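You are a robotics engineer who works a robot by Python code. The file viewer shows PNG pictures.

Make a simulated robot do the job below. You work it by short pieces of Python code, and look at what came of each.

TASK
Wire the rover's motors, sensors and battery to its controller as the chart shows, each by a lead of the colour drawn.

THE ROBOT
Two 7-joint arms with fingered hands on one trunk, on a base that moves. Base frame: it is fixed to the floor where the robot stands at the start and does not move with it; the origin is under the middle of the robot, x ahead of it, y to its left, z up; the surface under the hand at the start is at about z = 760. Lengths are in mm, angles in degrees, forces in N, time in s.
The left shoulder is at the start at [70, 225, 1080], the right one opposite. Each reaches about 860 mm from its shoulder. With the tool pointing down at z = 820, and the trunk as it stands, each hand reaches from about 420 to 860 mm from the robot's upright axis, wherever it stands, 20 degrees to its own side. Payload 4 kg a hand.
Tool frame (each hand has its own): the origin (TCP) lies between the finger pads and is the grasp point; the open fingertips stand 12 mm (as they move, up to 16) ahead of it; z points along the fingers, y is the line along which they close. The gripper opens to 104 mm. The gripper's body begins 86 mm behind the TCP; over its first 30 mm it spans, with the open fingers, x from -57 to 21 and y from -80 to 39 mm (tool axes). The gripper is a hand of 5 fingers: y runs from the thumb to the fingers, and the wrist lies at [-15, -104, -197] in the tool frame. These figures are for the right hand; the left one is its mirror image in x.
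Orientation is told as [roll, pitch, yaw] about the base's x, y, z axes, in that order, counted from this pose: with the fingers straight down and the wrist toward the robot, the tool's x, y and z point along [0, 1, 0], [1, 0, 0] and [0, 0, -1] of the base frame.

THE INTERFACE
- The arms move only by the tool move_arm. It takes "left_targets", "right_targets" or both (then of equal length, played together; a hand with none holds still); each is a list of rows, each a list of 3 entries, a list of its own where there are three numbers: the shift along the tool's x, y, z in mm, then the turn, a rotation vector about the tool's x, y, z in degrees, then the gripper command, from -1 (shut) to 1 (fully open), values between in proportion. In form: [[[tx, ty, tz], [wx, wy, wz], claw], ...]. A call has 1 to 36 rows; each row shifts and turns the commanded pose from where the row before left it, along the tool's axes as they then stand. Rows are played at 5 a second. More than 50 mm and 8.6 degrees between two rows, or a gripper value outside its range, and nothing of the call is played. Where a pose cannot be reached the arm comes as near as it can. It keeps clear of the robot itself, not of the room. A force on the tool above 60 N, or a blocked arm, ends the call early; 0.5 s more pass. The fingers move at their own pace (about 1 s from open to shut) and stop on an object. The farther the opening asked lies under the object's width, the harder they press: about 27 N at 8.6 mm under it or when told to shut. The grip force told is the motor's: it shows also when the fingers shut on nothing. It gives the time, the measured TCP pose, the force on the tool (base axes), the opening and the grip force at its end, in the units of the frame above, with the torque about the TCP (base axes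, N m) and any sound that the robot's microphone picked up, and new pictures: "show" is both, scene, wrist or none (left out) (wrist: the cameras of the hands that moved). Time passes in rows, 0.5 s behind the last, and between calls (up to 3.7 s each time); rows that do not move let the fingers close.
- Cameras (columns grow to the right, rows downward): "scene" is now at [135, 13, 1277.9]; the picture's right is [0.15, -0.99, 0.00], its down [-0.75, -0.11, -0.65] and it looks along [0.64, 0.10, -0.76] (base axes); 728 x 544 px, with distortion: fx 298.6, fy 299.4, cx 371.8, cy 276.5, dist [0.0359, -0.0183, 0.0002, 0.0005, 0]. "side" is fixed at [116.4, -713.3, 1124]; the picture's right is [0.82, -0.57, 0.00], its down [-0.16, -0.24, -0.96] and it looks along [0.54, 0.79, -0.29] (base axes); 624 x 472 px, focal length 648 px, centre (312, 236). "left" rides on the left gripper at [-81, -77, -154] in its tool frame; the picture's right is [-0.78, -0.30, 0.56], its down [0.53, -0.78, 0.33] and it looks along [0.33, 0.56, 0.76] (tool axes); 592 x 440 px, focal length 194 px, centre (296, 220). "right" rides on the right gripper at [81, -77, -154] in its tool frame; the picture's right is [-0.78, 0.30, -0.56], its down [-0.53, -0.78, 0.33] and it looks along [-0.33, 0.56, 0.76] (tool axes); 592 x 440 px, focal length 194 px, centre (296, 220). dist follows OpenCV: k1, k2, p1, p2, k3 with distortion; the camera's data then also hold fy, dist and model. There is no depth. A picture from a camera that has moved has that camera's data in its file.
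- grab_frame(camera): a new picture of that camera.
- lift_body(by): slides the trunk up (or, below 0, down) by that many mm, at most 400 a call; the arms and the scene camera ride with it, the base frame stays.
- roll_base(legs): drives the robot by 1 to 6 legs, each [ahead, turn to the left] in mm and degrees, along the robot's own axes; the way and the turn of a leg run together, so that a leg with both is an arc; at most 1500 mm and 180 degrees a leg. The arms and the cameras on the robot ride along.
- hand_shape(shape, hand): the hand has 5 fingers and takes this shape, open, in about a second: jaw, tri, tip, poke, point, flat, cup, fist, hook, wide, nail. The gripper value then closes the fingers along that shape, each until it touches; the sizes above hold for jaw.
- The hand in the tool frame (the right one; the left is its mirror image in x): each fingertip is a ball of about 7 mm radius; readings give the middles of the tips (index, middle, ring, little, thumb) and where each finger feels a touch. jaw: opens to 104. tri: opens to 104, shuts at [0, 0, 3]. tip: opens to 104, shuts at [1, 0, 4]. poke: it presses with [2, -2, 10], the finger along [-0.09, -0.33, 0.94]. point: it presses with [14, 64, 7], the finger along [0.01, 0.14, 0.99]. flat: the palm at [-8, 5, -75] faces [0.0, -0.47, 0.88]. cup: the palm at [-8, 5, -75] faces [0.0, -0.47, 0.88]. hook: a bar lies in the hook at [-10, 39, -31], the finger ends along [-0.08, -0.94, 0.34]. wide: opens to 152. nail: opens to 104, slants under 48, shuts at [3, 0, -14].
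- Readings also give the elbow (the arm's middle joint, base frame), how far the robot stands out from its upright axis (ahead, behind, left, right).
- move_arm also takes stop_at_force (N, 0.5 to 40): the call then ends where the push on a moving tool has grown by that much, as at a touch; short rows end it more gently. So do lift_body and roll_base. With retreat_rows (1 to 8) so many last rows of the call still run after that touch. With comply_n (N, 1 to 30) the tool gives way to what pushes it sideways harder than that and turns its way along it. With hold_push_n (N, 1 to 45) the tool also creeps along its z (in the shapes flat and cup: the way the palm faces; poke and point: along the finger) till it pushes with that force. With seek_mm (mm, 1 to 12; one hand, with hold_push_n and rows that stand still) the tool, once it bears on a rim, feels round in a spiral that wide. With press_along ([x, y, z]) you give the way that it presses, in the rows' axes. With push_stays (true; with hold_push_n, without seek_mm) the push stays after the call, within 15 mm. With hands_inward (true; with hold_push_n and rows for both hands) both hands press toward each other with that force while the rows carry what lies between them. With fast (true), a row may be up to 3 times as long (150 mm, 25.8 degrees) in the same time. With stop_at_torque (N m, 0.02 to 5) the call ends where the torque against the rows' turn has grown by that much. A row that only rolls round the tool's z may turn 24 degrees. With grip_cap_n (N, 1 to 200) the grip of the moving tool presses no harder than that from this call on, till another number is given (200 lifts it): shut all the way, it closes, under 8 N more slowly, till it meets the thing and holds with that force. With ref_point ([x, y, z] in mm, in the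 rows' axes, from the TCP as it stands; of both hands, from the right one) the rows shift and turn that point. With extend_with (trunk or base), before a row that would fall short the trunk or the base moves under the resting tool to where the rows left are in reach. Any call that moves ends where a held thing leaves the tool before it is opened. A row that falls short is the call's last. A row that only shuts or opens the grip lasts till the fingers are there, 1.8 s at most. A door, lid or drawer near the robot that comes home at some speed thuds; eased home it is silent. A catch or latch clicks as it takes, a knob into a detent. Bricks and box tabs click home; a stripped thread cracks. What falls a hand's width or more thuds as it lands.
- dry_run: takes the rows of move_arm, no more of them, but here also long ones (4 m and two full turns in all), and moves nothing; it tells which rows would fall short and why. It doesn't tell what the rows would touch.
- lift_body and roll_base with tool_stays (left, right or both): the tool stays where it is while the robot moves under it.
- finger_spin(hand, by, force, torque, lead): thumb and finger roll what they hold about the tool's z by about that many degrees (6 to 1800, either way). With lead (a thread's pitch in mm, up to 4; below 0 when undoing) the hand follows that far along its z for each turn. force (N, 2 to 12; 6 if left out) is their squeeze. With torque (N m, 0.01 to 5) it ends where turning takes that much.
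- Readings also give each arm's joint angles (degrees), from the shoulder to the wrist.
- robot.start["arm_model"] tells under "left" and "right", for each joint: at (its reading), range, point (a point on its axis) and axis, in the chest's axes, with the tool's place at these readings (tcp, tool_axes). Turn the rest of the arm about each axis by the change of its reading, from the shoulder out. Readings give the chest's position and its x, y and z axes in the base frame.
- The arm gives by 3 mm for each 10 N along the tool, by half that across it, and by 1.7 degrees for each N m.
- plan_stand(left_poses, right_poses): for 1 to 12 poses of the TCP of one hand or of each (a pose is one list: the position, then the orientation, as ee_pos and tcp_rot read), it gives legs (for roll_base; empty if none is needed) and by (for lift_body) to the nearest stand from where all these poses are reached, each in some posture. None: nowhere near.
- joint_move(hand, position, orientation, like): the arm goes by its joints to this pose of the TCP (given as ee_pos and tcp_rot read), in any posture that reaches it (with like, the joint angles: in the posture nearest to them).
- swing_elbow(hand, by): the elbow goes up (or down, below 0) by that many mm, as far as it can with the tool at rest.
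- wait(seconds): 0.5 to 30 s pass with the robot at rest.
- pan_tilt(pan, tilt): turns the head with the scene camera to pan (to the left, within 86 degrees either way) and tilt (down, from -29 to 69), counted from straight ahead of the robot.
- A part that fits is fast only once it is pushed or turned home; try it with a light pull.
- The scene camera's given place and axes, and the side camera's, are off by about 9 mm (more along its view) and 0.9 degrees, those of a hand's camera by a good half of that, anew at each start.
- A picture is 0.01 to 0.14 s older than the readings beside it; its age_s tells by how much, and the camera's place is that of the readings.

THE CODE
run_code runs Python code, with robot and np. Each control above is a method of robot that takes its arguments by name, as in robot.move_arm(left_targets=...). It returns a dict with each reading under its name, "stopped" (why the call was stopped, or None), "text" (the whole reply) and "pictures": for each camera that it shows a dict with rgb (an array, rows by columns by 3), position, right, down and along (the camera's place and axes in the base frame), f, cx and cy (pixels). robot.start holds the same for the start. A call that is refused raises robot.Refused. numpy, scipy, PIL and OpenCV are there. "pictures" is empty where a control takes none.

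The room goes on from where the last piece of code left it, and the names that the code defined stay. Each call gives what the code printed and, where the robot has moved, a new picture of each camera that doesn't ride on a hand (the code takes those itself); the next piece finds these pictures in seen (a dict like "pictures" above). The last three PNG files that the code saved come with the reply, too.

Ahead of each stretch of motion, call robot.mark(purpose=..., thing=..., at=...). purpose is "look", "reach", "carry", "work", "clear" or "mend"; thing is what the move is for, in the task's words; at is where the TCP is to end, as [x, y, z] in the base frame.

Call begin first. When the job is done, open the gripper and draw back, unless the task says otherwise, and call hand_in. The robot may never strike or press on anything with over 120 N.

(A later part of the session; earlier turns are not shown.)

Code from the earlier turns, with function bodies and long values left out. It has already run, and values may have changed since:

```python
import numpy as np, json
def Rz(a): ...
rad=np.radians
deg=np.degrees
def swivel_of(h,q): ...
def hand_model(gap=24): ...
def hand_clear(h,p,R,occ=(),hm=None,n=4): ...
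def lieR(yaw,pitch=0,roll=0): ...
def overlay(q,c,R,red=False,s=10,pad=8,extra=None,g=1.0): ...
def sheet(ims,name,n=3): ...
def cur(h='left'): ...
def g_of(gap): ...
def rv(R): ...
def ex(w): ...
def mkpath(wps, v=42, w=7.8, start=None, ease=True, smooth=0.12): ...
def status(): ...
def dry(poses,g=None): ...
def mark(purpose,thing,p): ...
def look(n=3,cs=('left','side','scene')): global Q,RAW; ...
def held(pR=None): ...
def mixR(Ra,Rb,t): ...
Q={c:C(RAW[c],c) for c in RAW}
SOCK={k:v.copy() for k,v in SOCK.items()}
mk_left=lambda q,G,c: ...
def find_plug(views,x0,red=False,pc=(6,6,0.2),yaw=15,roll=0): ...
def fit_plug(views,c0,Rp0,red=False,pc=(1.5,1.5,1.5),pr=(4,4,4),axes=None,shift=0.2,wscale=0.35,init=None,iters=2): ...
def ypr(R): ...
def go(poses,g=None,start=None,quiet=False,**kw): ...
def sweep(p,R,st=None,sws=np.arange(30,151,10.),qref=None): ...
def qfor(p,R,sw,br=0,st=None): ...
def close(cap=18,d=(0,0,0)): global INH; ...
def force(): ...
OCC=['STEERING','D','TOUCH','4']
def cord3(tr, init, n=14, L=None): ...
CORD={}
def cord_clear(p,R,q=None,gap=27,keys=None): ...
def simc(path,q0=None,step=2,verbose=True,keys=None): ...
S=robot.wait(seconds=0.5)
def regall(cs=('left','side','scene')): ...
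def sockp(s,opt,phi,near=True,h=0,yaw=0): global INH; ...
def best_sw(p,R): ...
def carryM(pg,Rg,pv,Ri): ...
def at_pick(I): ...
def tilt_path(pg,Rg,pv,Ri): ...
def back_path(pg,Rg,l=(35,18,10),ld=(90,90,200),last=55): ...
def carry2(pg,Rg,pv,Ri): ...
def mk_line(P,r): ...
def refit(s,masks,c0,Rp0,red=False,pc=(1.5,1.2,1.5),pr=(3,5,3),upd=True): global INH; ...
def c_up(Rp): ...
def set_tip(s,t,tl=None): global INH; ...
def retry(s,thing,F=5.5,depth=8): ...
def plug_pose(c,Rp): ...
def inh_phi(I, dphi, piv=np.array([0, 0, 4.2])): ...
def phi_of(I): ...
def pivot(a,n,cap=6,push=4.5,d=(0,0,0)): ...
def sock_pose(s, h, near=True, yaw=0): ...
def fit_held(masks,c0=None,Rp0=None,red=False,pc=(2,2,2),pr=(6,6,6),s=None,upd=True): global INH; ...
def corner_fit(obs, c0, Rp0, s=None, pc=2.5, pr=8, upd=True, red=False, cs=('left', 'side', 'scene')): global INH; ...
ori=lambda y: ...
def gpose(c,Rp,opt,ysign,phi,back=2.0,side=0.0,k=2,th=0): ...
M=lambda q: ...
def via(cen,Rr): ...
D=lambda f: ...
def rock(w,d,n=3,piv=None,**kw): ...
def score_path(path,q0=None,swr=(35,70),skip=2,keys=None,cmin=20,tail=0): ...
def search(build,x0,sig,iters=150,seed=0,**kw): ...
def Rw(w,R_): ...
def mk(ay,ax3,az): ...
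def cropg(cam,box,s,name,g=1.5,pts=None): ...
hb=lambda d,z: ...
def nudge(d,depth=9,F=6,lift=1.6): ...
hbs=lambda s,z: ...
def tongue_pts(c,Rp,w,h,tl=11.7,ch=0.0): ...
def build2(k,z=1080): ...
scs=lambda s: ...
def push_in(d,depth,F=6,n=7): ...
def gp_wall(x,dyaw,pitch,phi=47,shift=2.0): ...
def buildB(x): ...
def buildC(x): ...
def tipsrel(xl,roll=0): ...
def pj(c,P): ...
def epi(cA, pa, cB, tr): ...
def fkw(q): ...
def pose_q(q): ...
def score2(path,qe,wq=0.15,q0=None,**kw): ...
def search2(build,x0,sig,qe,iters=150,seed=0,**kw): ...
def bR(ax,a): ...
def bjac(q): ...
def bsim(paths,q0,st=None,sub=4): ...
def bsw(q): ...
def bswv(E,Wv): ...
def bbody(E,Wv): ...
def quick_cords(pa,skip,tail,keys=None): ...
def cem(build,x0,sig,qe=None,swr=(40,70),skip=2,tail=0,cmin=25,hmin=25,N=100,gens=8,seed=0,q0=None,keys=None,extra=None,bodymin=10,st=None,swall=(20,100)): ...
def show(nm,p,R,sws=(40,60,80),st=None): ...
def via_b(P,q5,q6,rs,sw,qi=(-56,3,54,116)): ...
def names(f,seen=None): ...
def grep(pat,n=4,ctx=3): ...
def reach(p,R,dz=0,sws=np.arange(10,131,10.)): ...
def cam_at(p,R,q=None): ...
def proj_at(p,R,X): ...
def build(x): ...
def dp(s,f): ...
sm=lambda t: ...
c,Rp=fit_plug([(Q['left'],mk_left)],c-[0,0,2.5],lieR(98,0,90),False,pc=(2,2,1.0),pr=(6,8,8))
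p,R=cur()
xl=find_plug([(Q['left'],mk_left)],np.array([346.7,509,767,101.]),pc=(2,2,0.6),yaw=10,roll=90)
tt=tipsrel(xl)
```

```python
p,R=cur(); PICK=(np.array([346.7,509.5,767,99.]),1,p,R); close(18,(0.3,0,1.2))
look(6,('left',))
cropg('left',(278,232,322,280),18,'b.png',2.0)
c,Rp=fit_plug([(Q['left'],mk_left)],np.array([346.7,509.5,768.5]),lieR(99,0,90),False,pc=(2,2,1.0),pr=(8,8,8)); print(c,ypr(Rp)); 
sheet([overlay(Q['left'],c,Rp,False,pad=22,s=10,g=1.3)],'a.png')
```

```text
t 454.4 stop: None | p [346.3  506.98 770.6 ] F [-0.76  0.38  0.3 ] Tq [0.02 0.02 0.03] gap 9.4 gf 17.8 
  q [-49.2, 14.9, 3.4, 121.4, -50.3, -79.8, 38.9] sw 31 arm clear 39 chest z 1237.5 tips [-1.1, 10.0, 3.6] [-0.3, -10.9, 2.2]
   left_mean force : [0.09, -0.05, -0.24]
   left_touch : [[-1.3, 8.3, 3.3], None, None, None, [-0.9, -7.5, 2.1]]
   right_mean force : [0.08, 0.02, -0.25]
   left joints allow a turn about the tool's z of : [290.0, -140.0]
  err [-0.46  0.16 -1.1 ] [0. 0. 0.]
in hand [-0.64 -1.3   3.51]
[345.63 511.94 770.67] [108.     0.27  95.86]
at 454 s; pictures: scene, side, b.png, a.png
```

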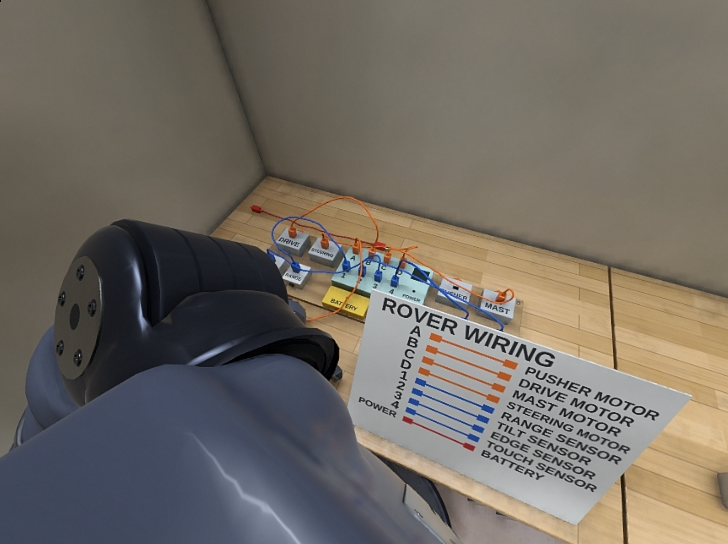

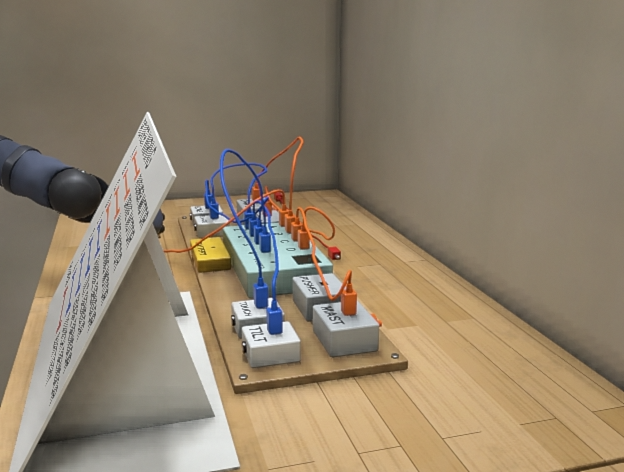

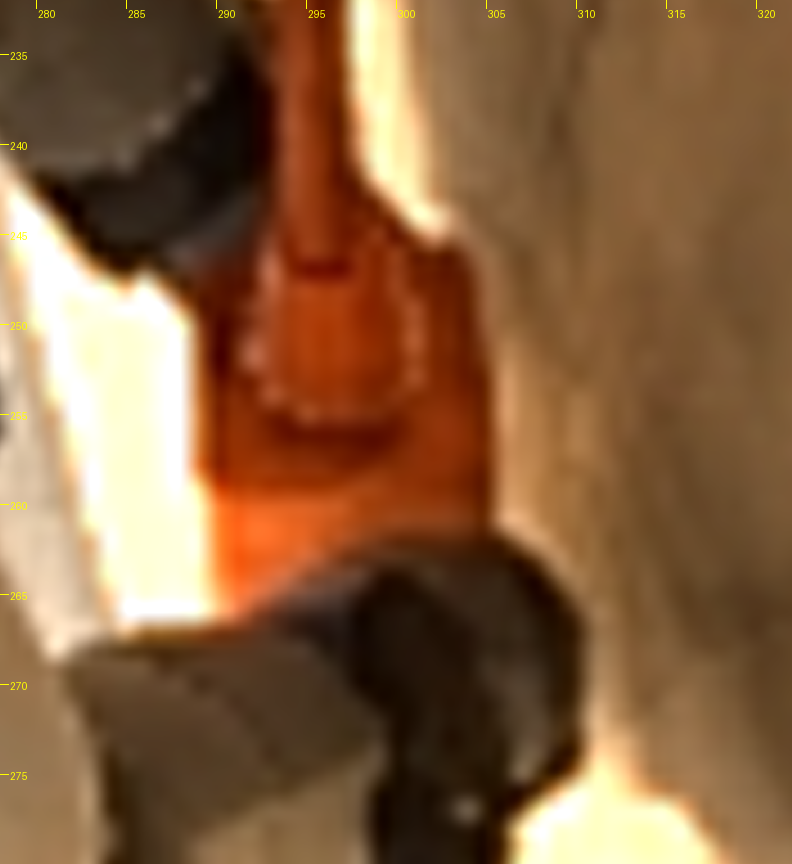

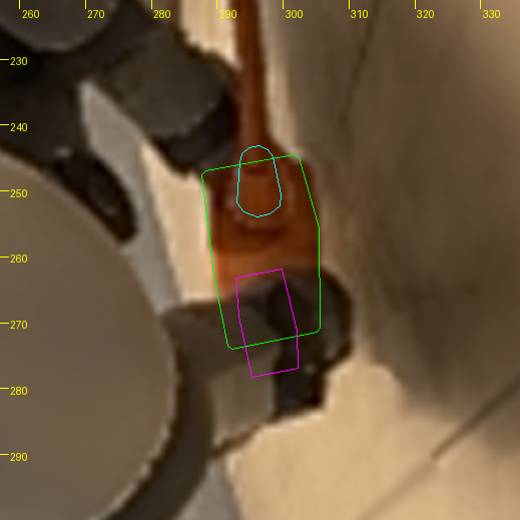

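```python
p,R=cur(); mark('carry','orange lead to PUSHER',sockp('PUSHER',1,38,True,0,-90)[0])
go(mkpath([(p+[2,-3,14],R)],v=7),-1,grip_cap_n=20)
look(6,('left',))
cropg('left',(278,232,322,280),18,'b.png',2.0)
```

```text
t 455.5 stop: None | p [348.33 503.13 784.6 ] F [-0.47  0.16 -0.2 ] Tq [ 0.01 -0.02 -0.03] gap 8.4 gf 20.4 
  q [-49.5, 14.8, 3.8, 124.1, -49.8, -81.1, 36.9] sw 30 arm clear 38 chest z 1237.5 tips [-0.7, 10.8, 1.9] [-0.3, -10.9, 2.2]
   left_touch : [[-0.6, 7.7, 2.6], None, None, None, [-0.5, -8.4, 3.5]]
   left joints allow a turn about the tool's z of : [290.0, -130.0]
  err [ 0.03 -0.86  0.  ] [-0.  0. -0.]
at 456 s; pictures: scene, side, b.png
```

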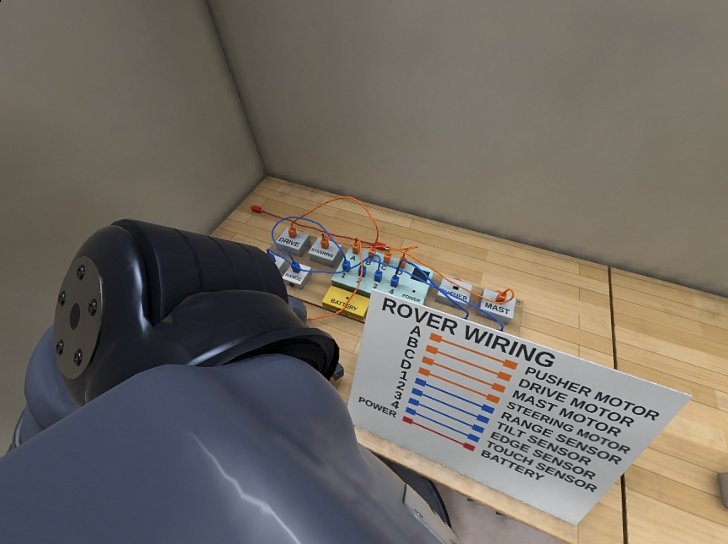

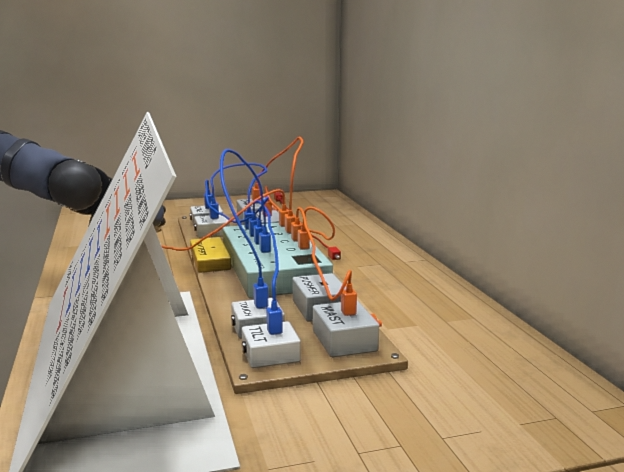

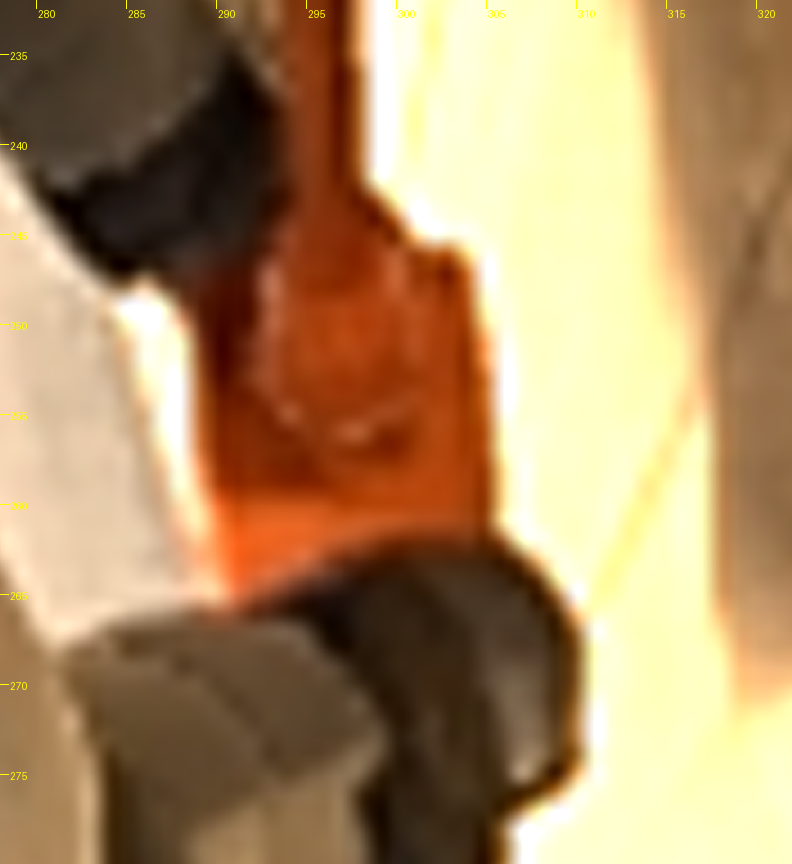

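```python
p,R=cur(); obs=[('left','top',(288.6,246.7),0.7),('left','top',(304,245.6),0.5),('left','top',(305.5,259.3),0.5),('left','top',(289.7,259.5),0.5),('left','rb',(296.9,252),0.5),('left','rt',(295.8,246.3),0.9)]
c0_=p+R@np.array([0,-0.5,5.0]); c,Rp=corner_fit(obs,c0_,lieR(105,0,100),None,pc=2.5,pr=10,upd=False,cs=('left',)); print(c,ypr(Rp))
for t in (S['left_fingertips'][0],S['left_fingertips'][4]): print(((p+R@np.array(t)-c)@Rp).round(1))
```

```text
cost 5.7 axis [-0.21  0.98 -0.03] wide [ 0.95  0.2  -0.24] in hand [ 0.11 -1.58  2.92] phi 34.8 
  touches in plug axes [array([-1.4,  1.8,  9. ]), array([ 0.7, -2.4, -6.4])]
[346.44 505.3  782.95] [102.18   1.7  103.92]
[-2.3  2.8 11.9]
[-0.1 -2.2 -9.1]
at 456 s; pictures: a.png
```

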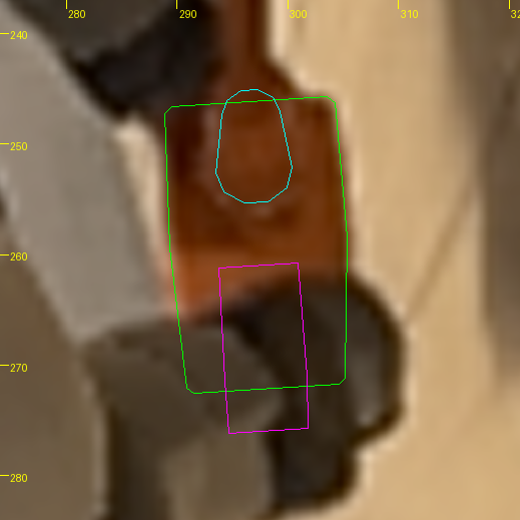

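```python
INH=(R.T@(c-p),R.T@Rp); p0,Rs0=cur()
pP,RP=sock_pose('PUSHER',0,True,-90); print(pP,RP.round(2)); sweep(pP,RP,sws=np.arange(30,111,20.)); print(hand_clear('left',pP,RP,OCC,hand_model(14)),cord_clear(pP,RP,None,14))
print(deg(rv(RP@Rs0.T)))
Rm=sock_pose('PUSHER',0,True,-15)[1]
def build(x):
    return mkpath([(p0+[6,-8,30],Rs0),(np.array(x[0:3]),Rw(x[3:6],mixR(Rs0,Rm,0.55))),(np.array(x[6:9]),Rw(x[9:12],Rm)),(np.array(x[12:15]),Rw(x[15:18],mixR(Rm,RP,0.75))),(pP+[10,0,80],RP)],start=(p0,Rs0),v=40)
def taut(pa,qs_):
    return max(0,max(np.linalg.norm(p_+R_@(INH[0]-INH[1][:,0]*24)-(SOCK['A']+[0,0,37])) for p_,R_ in pa[4:])-300)*0.3
xs=cem(build,[430,460,900,0,0,0,560,360,1010,0,0,0,590,200,980,0,0,0],[15,15,15,6,6,6]*3,np.array([0,0,0,0,105.,0,0]),swr=(48,85),skip=2,cmin=22,N=100,gens=8,swall=(15,100),keys=list('BCD1234'),extra=taut)
path=build(xs); qs=simc(path,step=2,keys=list('BCD1234')); print(taut(path,qs))
```

```text
[578.57 127.95 824.47] [[ 0.81  0.24 -0.54]
 [ 0.15 -0.97 -0.2 ]
 [-0.57  0.08 -0.82]]
  sw 30 room 62 body 84 [ 27.  30. -11.  65.  84. -87. -43.] [-96.  87. 137.]
  sw 50 room 92 body 102 [ 31.  40. -31.  65. 101. -76. -43.] [-79.  76. 137.]
  sw 70 room 113 body 116 [ 41.  47. -55.  65. 119. -66. -47.] [-61.  66. 133.]
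  sw 90 room 113 body 124 [ 56.  51. -83.  65. 140. -57. -55.] [-40.  57. 125.]
  sw 110 room 113 body 125 [  72.   50. -112.   65.  163.  -52.  -67.] [-17.  52. 113.]
[(6.0, 'tips', 'PUSHER_m'), (18.5, 'fingers', 'PUSHER_m'), (29.7, 'curled', 'PUSHER_m'), (41.9, 'fingers', 'ctl')] [(2, 'C', 'fingers'), (32, 'D', 'flange'), (58, '4', 'cam'), (59, 'B', 'wrist'), (64, '2', 'fingers'), (99, 'A', 'wrist'), (109, '3', 'wrist'), (162, '1', 'wrist')]
[-81.36  50.75 -68.78]
23.0 {'n': 23, 'jm': 5, 'sw': 49, 'swr': (29, 60), 'room': 36, 'body': 53, 'cord': 25, 'hand': 26, 'dq': 14, 'q': [35.0, 44.0, -28.0, 73.0, 102.0, -81.0, -33.0]} [ 441.  469.  855.   13.   -3.   -1.  560.  350. 1004.    1.   -0.   -2.  600.  208.  983.   -9.   -2.    3.]
n=23 room 36@0 body 48 joint 5(j4)@3 hand (25.8, 'cam', 'chart')@2 max dq 14 end sw 48 [ 35.  43. -28.  73. 101. -81. -33.]
cords (25, '3', 'tips') @ 5
  0 [352. 497. 808.] sw 29 [-50.  15.   4. 129. -49. -84.  33.] (33.2, 'cam', 'chart') (80, '3', 'curled')
  2 [380. 485. 833.] sw 39 [-53.  18.  13. 137. -32. -78.  33.] (25.8, 'cam', 'chart') (63, '3', 'curled')
  4 [421. 476. 845.] sw 49 [-55.  24.  25. 139.  -9. -68.  34.] (39.8, 'tips', 'RANGE_m') (29, '3', 'tips')
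  6 [459. 459. 872.] sw 56 [-57.  31.  37. 138.  16. -60.  35.] (54.5, 'tips', 'plugRANGE') (38, '3', 'tips')
  8 [500. 426. 928.] sw 57 [-56.  39.  50. 136.  43. -59.  34.] (76.8, 'tips', 'plug1') (35, '1', 'tips')
  10 [538. 385. 983.] sw 54 [-51.  46.  55. 131.  63. -58.  35.] (124.2, 'tips', 'plug1') (53, 'B', 'tips')
  12 [ 563.  345. 1004.] sw 52 [-45.  49.  51. 124.  77. -52.  31.] (144.9, 'tips', 'plug2') (55, 'B', 'tips')
  14 [ 580.  305. 1001.] sw 56 [-37.  58.  40. 115.  94. -50.  12.] (142.9, 'tips', 'plugC') (57, 'B', 'curled')
  16 [593. 262. 995.] sw 60 [-20.  64.  21. 104. 109. -52.  -7.] (134.6, 'tips', 'plugD') (73, 'B', 'curled')
  18 [600. 217. 985.] sw 55 [  6.  61.  -2.  93. 115. -62. -21.] (128.4, 'tips', 'plugD') (75, '4', 'tips')
  20 [597. 167. 952.] sw 50 [ 26.  52. -18.  83. 108. -74. -27.] (120.6, 'tips', 'plugD') (80, 'D', 'tips')
  22 [589. 128. 904.] sw 48 [ 35.  43. -28.  73. 101. -81. -33.] (85.6, 'tips', 'PUSHER_m') (54, 'C', 'tips')
  22 [589. 128. 904.] sw 48 [ 35.  43. -28.  73. 101. -81. -33.] (85.6, 'tips', 'PUSHER_m') (54, 'C', 'tips')
0.0
at 456 s; pictures: none, as the robot has not moved
```

```python
x=xs.copy(); x[2]+=8
W=[(p0+[6,-8,30],Rs0),(np.array(x[0:3]),Rw(x[3:6],mixR(Rs0,Rm,0.55))),(np.array(x[6:9]),Rw(x[9:12],Rm)),path[16]]
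pathA=mkpath(W,start=(p0,Rs0),v=40); pathB=mkpath([(np.array(x[12:15]),Rw(x[15:18],mixR(Rm,RP,0.75))),(pP+[10,0,80],RP),(pP+[9,0,34],RP)],start=pathA[-1],v=34)
qs=simc(pathA+pathB,verbose=False,keys=list('BCD1234')); dry(pathA+pathB,-1)
go(pathA,-1)
look(3); regall()
cropg('left',(150,120,520,400),3,'c.png',1.0)
cropg('side',(170,60,370,300),4,'b.png',1.2)
```

```text
n=27 room 36@0 body 48 joint 4(j4)@4 hand (25.1, 'cam', 'chart')@2 max dq 13 end sw 47 [ 33.  40. -28.  67. 100. -79. -39.]
cords (12, 'C', 'tips') @ 26
every row is in reach
t 459.6 stop: None | p [594.32 264.1  996.2 ] F [-0.13  0.7  -0.8 ] Tq [ 0.   -0.01  0.03] gap 8.3 gf 19.9 
  q [-9.6, 51.1, 24.7, 104.0, 96.6, -66.8, -3.6] sw 41 arm clear 161 chest z 1237.0 tips [-1.4, 10.4, 3.7] [-0.3, -10.9, 2.2]
   left_touch : [[-1.0, 7.5, 3.0], None, None, None, [-0.6, -8.1, 3.3]]
   left joints allow a turn about the tool's z of : [150.0, -180.0]
  err [0.86 1.88 1.08] [-0.26  0.01 -0.09]
no sockets
at 460 s; pictures: scene, side, c.png, b.png
```

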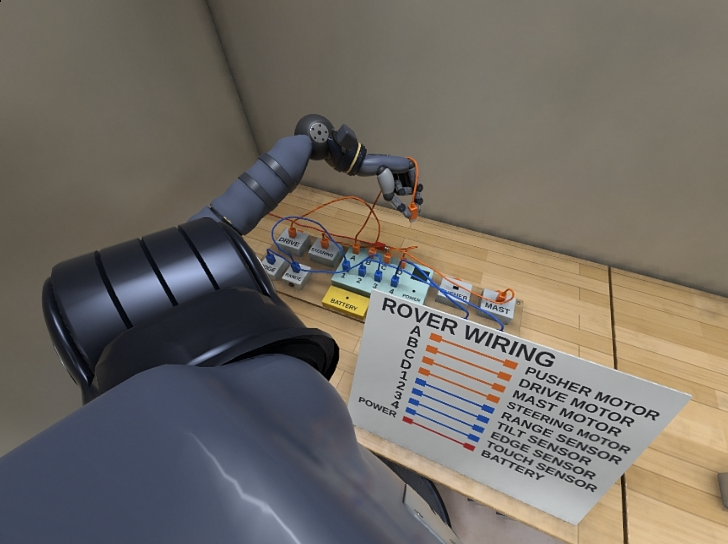

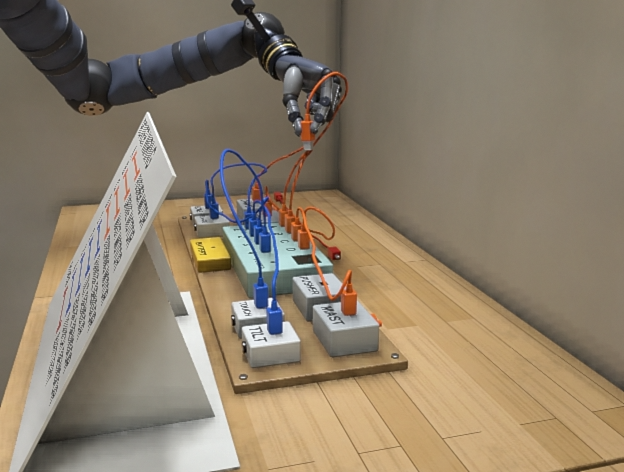

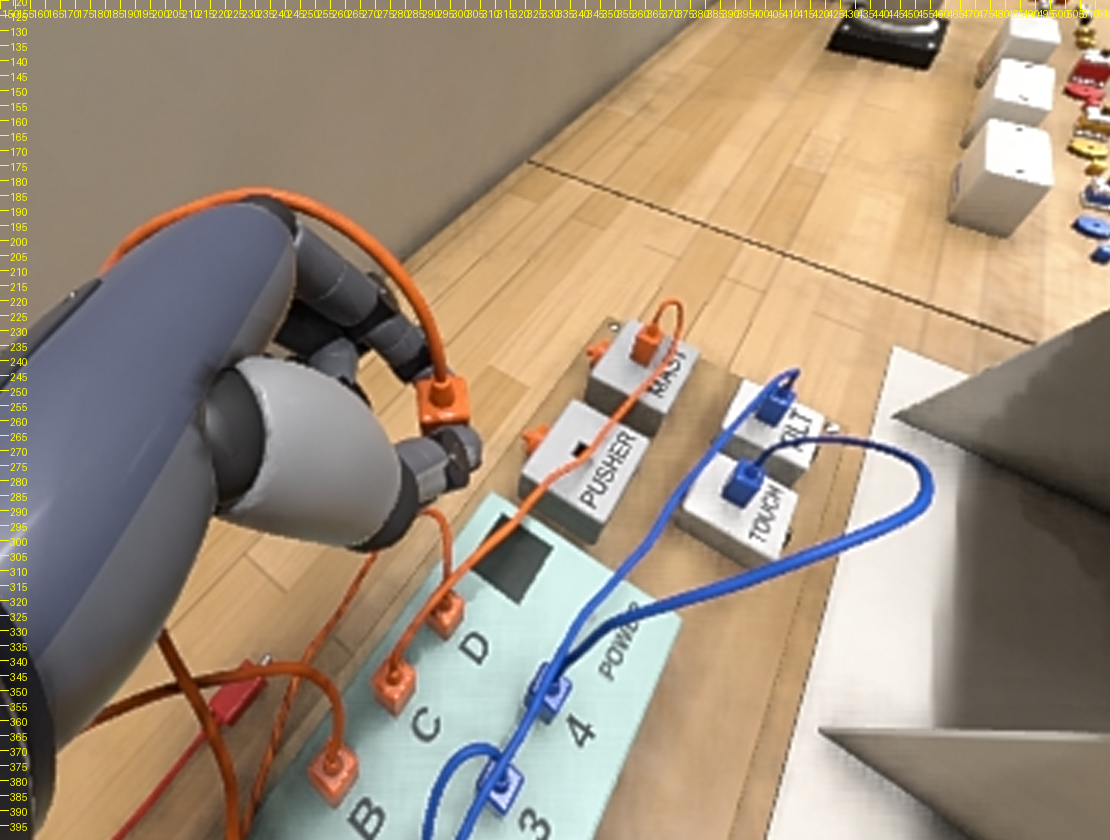

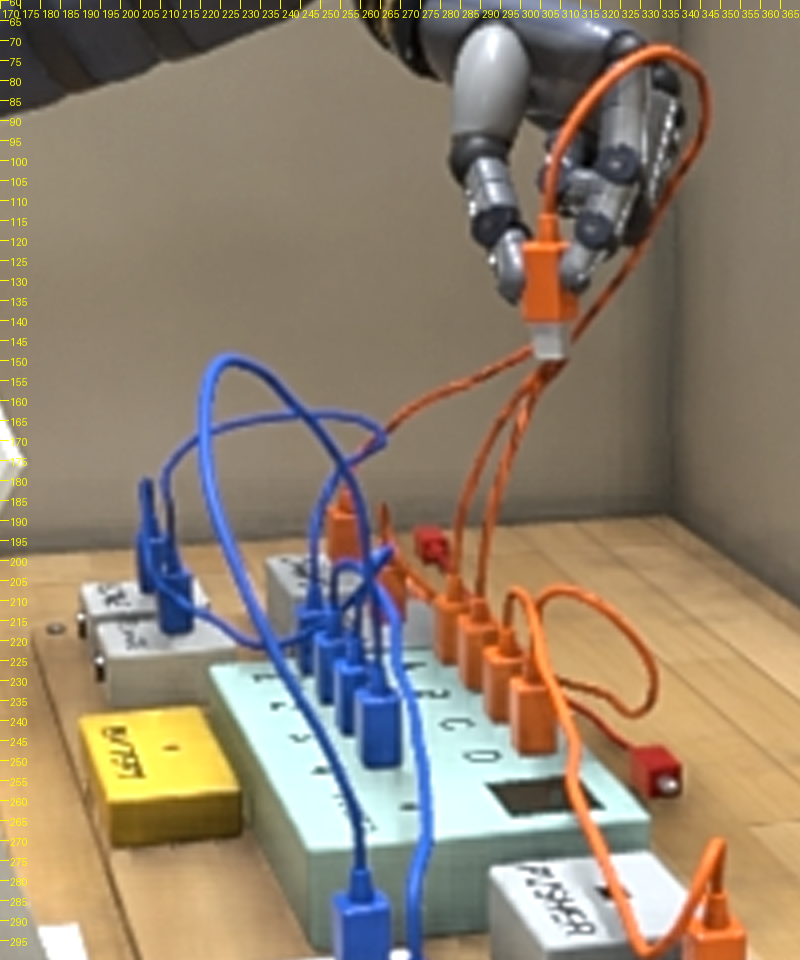

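```python
p0,Rs0=cur()
def Rlean(ldir,tilt):
    # plug upright with the hand leaning toward ldir, then the plug's top tipped away from the hand by tilt
    R=sock_pose('PUSHER',0,True,0)[1]; l0=deg(np.arctan2(-R[1,2],-R[0,2])); R=Rz(np.array(rad(ldir-l0)))@R
    d=np.array([np.cos(rad(ldir)),np.sin(rad(ldir)),0]); return ex(np.cross([0,0,1.],-d)*rad(tilt))@R
print(deg(np.arctan2(-Rs0[1,2],-Rs0[0,2])),deg(np.arctan2(-RP[1,2],-RP[0,2])))
W1=[(np.array([570,370,1010.]),Rlean(90,15)),(np.array([590,465,1005.]),Rlean(90,30)),(np.array([650,455,1005.]),Rlean(55,30))]
W2=[(np.array([678,380,1003.]),Rlean(22,25)),(np.array([645,250,985.]),Rlean(15,8)),(pP+[14,10,85],RP),(pP+[9,0,34],RP)]
pathA=mkpath(W1,v=36); pathB=mkpath(W2,start=pathA[-1],v=36)
qs=simc(pathA+pathB,step=2,keys=list('BCD1234')); dry(pathA+pathB,-1); print(len(pathA))
```

```text
66.37894175727604 20.20838796944059
n=28 room 56@21 body 123 joint -24(j1)@27 hand (39.6, 'tips', 'PUSHER_m')@27 max dq 35 end sw 130 [-90. 135.  39.  67. 188. -52. -78.]
cords (12, 'C', 'tips') @ 27
  0 [588. 273. 999.] sw 42 [-14.  51.  28. 108.  93. -66.   1.] (139.8, 'tips', 'plugD') (69, 'B', 'curled')
  2 [ 574.  314. 1007.] sw 42 [-25.  50.  41. 119.  79. -67.  17.] (149.9, 'tips', 'plug3') (69, 'B', 'curled')
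  4 [ 570.  366. 1010.] sw 42 [-31.  49.  49. 125.  67. -72.  28.] (152.9, 'tips', 'plug2') (54, 'B', 'tips')
  6 [ 581.  447. 1006.] sw 42 [-36.  50.  57. 119.  65. -76.  18.] (154.2, 'tips', 'plugSTEERING') (46, 'B', 'tips')
  8 [ 601.  465. 1005.] sw 45 [-36.  55.  56. 112.  70. -75.   5.] (150.7, 'tips', 'plugSTEERING') (47, 'B', 'tips')
  10 [ 627.  462. 1005.] sw 48 [-32.  62.  51. 101.  82. -73. -14.] (146.5, 'palm', 'back') (48, 'B', 'tips')
  12 [ 650.  455. 1005.] sw 53 [-27.  68.  43.  91.  92. -72. -28.] (118.6, 'palm', 'back') (52, 'B', 'tips')
  14 [ 667.  437. 1005.] sw 64 [-19.  78.  26.  81. 107. -70. -42.] (96.2, 'palm', 'back') (53, 'B', 'tips')
  16 [ 677.  399. 1004.] sw 104 [-38. 104.  14.  72. 151. -61. -71.] (82.6, 'palm', 'back') (55, 'B', 'tips')
  18 [ 674.  348. 1001.] sw 115 [-55. 114.  23.  66. 163. -67. -78.] (69.6, 'wrist', 'back') (59, 'B', 'tips')
  20 [653. 275. 990.] sw 121 [-64. 121.  28.  66. 172. -69. -76.] (56.6, 'wrist', 'back') (80, 'B', 'tips')
  22 [629. 211. 971.] sw 124 [-70. 126.  31.  69. 177. -64. -73.] (65.7, 'wrist', 'back') (83, 'D', 'tips')
  24 [601. 153. 932.] sw 127 [-77. 130.  34.  74. 182. -55. -72.] (90.5, 'wrist', 'back') (75, 'C', 'tips')
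  26 [588. 129. 876.] sw 129 [-87. 134.  38.  70. 187. -52. -76.] (56.7, 'tips', 'PUSHER_m') (27, 'C', 'tips')
  27 [588. 128. 858.] sw 130 [-90. 135.  39.  67. 188. -52. -78.] (39.6, 'tips', 'PUSHER_m') (12, 'C', 'tips')
every row is in reach
13
at 460 s; pictures: scene, side
```

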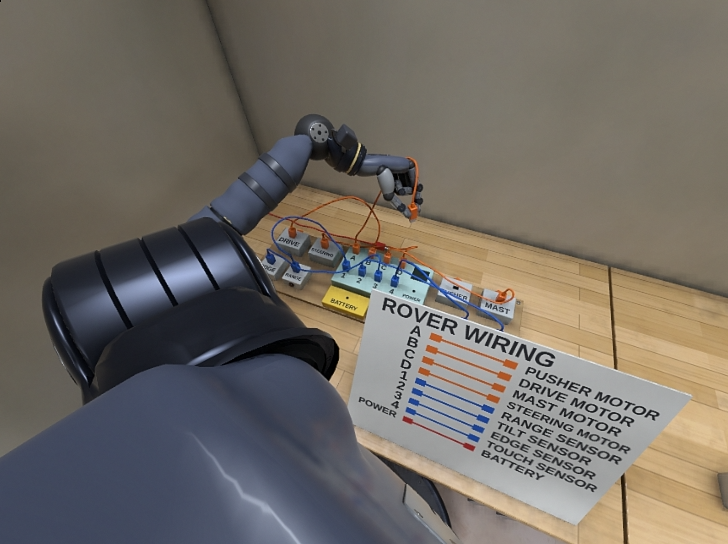

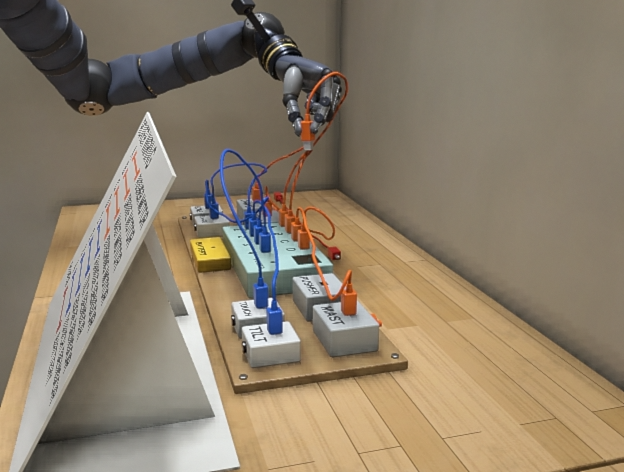

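```python
for sw in (34,28,22):
    q0_=qfor(p0,Rs0,sw); print(sw,q0_.round()); qs=simc(pathA+pathB,q0_,verbose=False,keys=list('BCD1234')); print('  max q2',qs[:,1].max().round(),'q6',qs[:,5].min().round(),[round(deg(swivel_of('left',q))) for q in qs[::3]])
```

```text
34 [ -6.  47.  26. 104.  92. -72.  -3.]
n=28 room 56@21 body 102 joint 18(j6)@21 hand (39.6, 'tips', 'PUSHER_m')@27 max dq 20 end sw 45 [ 32.  39. -26.  67.  98. -81. -39.]
cords (12, 'C', 'tips') @ 27
  max q2 77.0 q6 -97.0 [35, 36, 37, 41, 48, 62, 47, 44, 45, 45]
28 [ -3.  42.  28. 104.  89. -77.  -3.]
n=28 room 56@21 body 98 joint 15(j6)@21 hand (39.6, 'tips', 'PUSHER_m')@27 max dq 14 end sw 41 [ 31.  37. -21.  67.  94. -83. -39.]
cords (12, 'C', 'tips') @ 27
  max q2 72.0 q6 -100.0 [29, 31, 33, 37, 43, 52, 43, 40, 41, 41]
22 [ -0.  38.  30. 104.  85. -82.  -3.]
n=28 room 56@21 body 94 joint 13(j6)@21 hand (39.6, 'tips', 'PUSHER_m')@27 max dq 11 end sw 36 [ 30.  35. -17.  67.  91. -86. -39.]
cords (12, 'C', 'tips') @ 27
  max q2 67.0 q6 -102.0 [23, 25, 28, 32, 37, 44, 38, 36, 36, 36]
at 460 s; pictures: none, as the robot has not moved
```

```python
mark('mend','orange lead, cord off the knuckles',pathA[-1][0])
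go(pathA,-1)
look(3); regall()
cropg('left',(100,100,470,440),3,'c.png',1.0)
cropg('side',(200,20,400,260),4,'b.png',1.2)
cropg('scene',(260,100,440,290),5,'a.png',1.2)
```

```text
t 462.5 stop: None | p [ 649.2   454.11 1004.6 ] F [-0.13 -0.57 -0.5 ] Tq [ 0.03 -0.01  0.01] gap 8.3 gf 20.5 
  q [-27.2, 68.7, 42.5, 91.1, 92.1, -72.0, -27.3] sw 53 arm clear 167 chest z 1237.3 tips [-1.4, 10.0, 4.2] [-0.3, -10.9, 2.2]
   left_touch : [[-1.2, 7.5, 3.0], None, None, None, [0.4, -8.4, 3.0]]
   left joints allow a turn about the tool's z of : [30.0, -220.0]
  err [-0.8  -0.89 -0.4 ] [0.34 0.21 0.09]
no sockets
at 463 s; pictures: scene, side, c.png, b.png, a.png
```

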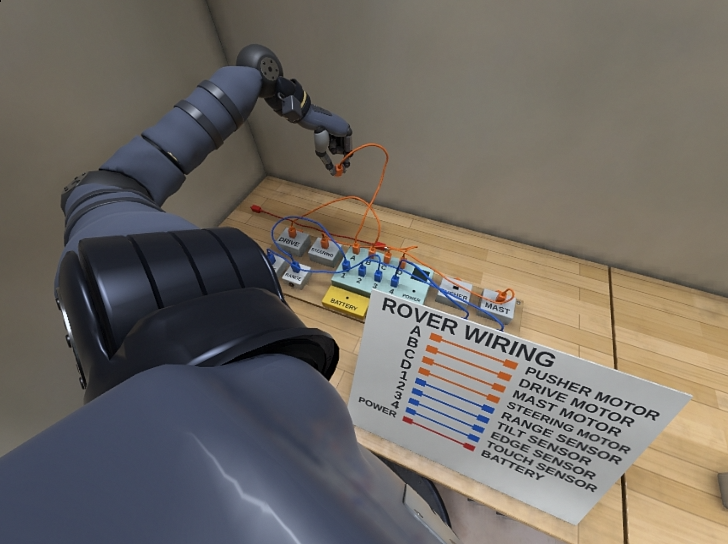

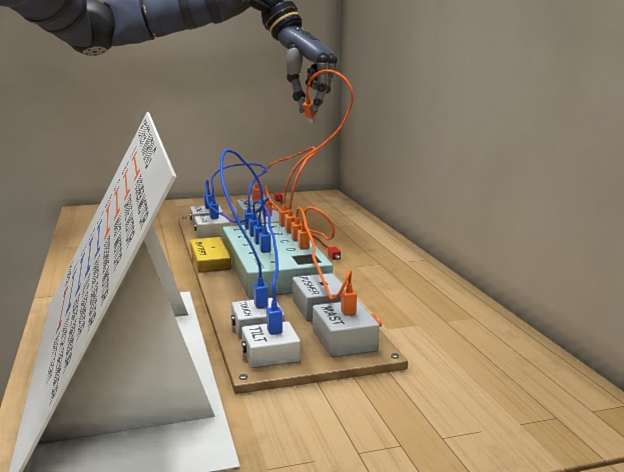

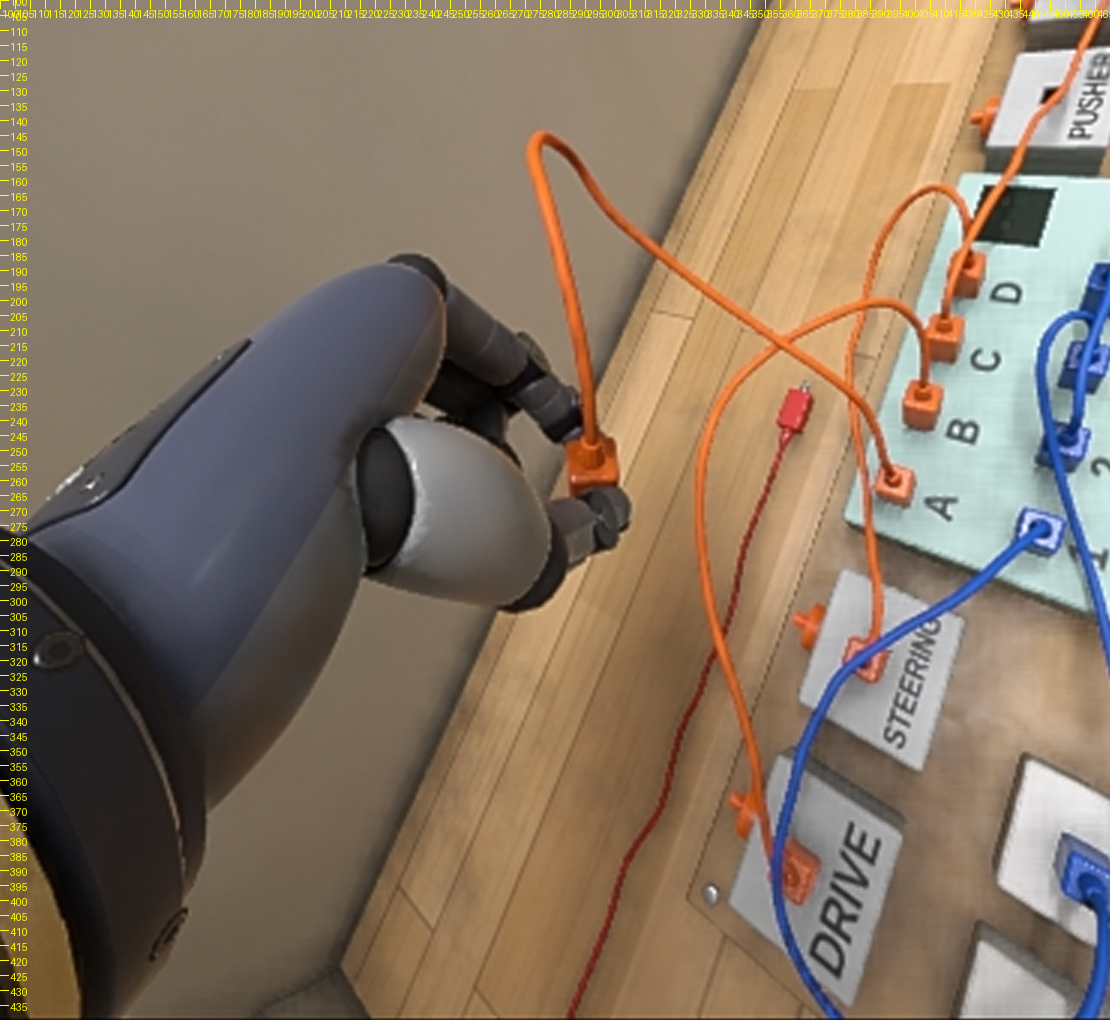

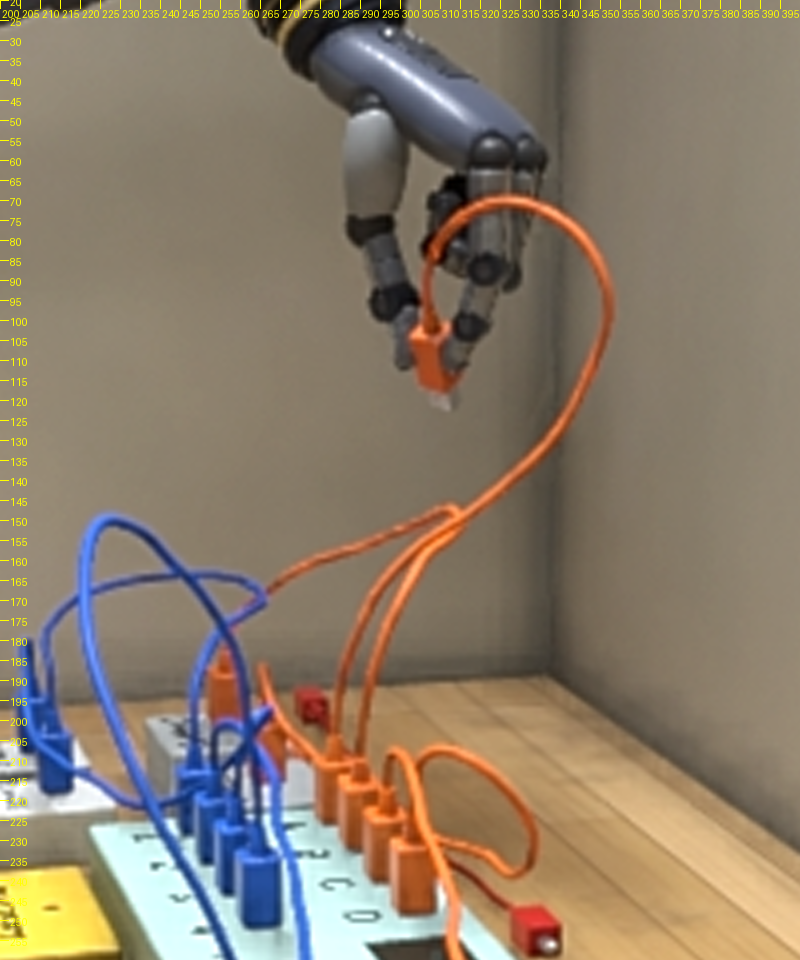

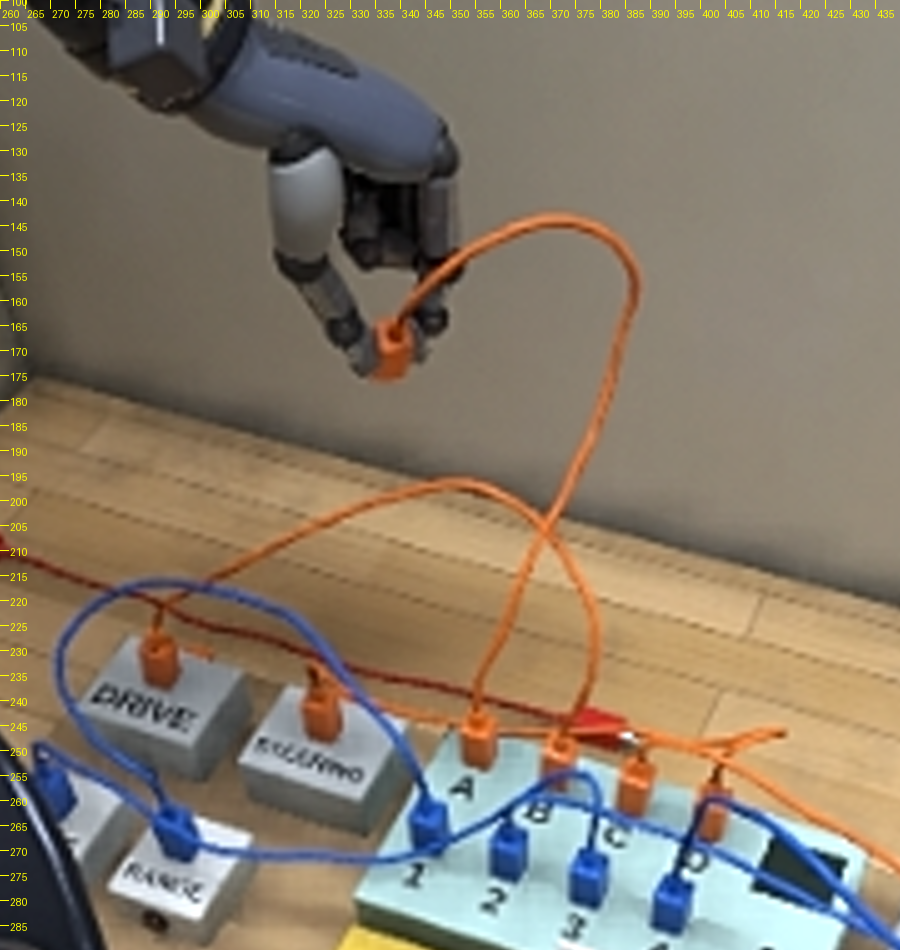

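```python
c,Rp=held(); rt=c-Rp[:,0]*23
trs=[(Q['scene'],[(340,164),(346,156),(355,149),(365,144.5),(374,144),(382,148),(387,156),(384.5,168),(380,183),(374,197),(368,208),(362,222),(357,234),(355.5,241)]),
(Q['side'],[(307.3,95),(308,84),(313,75),(322,70.8),(333,70.8),(343,76),(350,86),(352,98),(348,113),(339,129),(326,142),(312,151),(300,160),(291,172),(286,186),(283.7,200)]),
(Q['left'],[(296,243),(294.5,222),(290,197),(284,172),(278.5,155),(278.5,147),(281.5,144.8),(287,148),(294,158),(302,169),(315,181),(335,196),(355,211),(372,222),(385,232),(393,246),(397,256)])]
Cv=cord3(trs,[SOCK['A']+[0,0,37],(595,390,890),(640,375,940),(680,365,1000),(665,380,1060),(640,420,1060),tuple(rt)],16); CA=Cv; print(Cv[::6].round().tolist())
trs=[(Q['scene'],[(292,226),(293,221),(305,213),(320,205),(335,199),(350,196.3),(362,199),(372,208),(378,220),(378.5,232),(375,242)]),
(Q['side'],[(289.7,207),(290.5,195),(293,180),(298,168),(305,158),(313,152),(314,148),(311,147),(300,152),(285,158),(272,164),(262,173),(257.5,181)]),
(Q['left'],[(408.5,228),(408,213),(403,204),(392,200.5),(378,204),(360,214),(344,228),(335,245),(333,265),(336,295),(343,325),(351,355),(356,380),(361,390)])]
CORD['B']=cord3(trs,[tuple(x) for x in CORD['B'][::8]]+[tuple(CORD['B'][-1])],14); print(CORD['B'][::8].round().tolist())
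```

```text
cord length 373 cost 4.3
[[588.0, 394.0, 849.0], [589.0, 390.0, 872.0], [594.0, 385.0, 895.0], [603.0, 378.0, 916.0], [619.0, 375.0, 932.0], [638.0, 370.0, 946.0], [657.0, 365.0, 959.0], [673.0, 362.0, 976.0], [685.0, 360.0, 997.0], [692.0, 356.0, 1019.0], [690.0, 357.0, 1042.0], [680.0, 367.0, 1059.0], [665.0, 383.0, 1068.0], [650.0, 401.0, 1066.0], [641.0, 419.0, 1054.0], [641.0, 434.0, 1036.0]]
cord length 385 cost 7.4
[[588.0, 352.0, 849.0], [586.0, 338.0, 883.0], [597.0, 337.0, 918.0], [619.0, 357.0, 937.0], [640.0, 387.0, 940.0], [645.0, 424.0, 939.0], [636.0, 458.0, 927.0], [622.0, 490.0, 913.0], [602.0, 516.0, 896.0], [590.0, 548.0, 882.0], [579.0, 569.0, 854.0]]
at 463 s; pictures: none, as the robot has not moved
```

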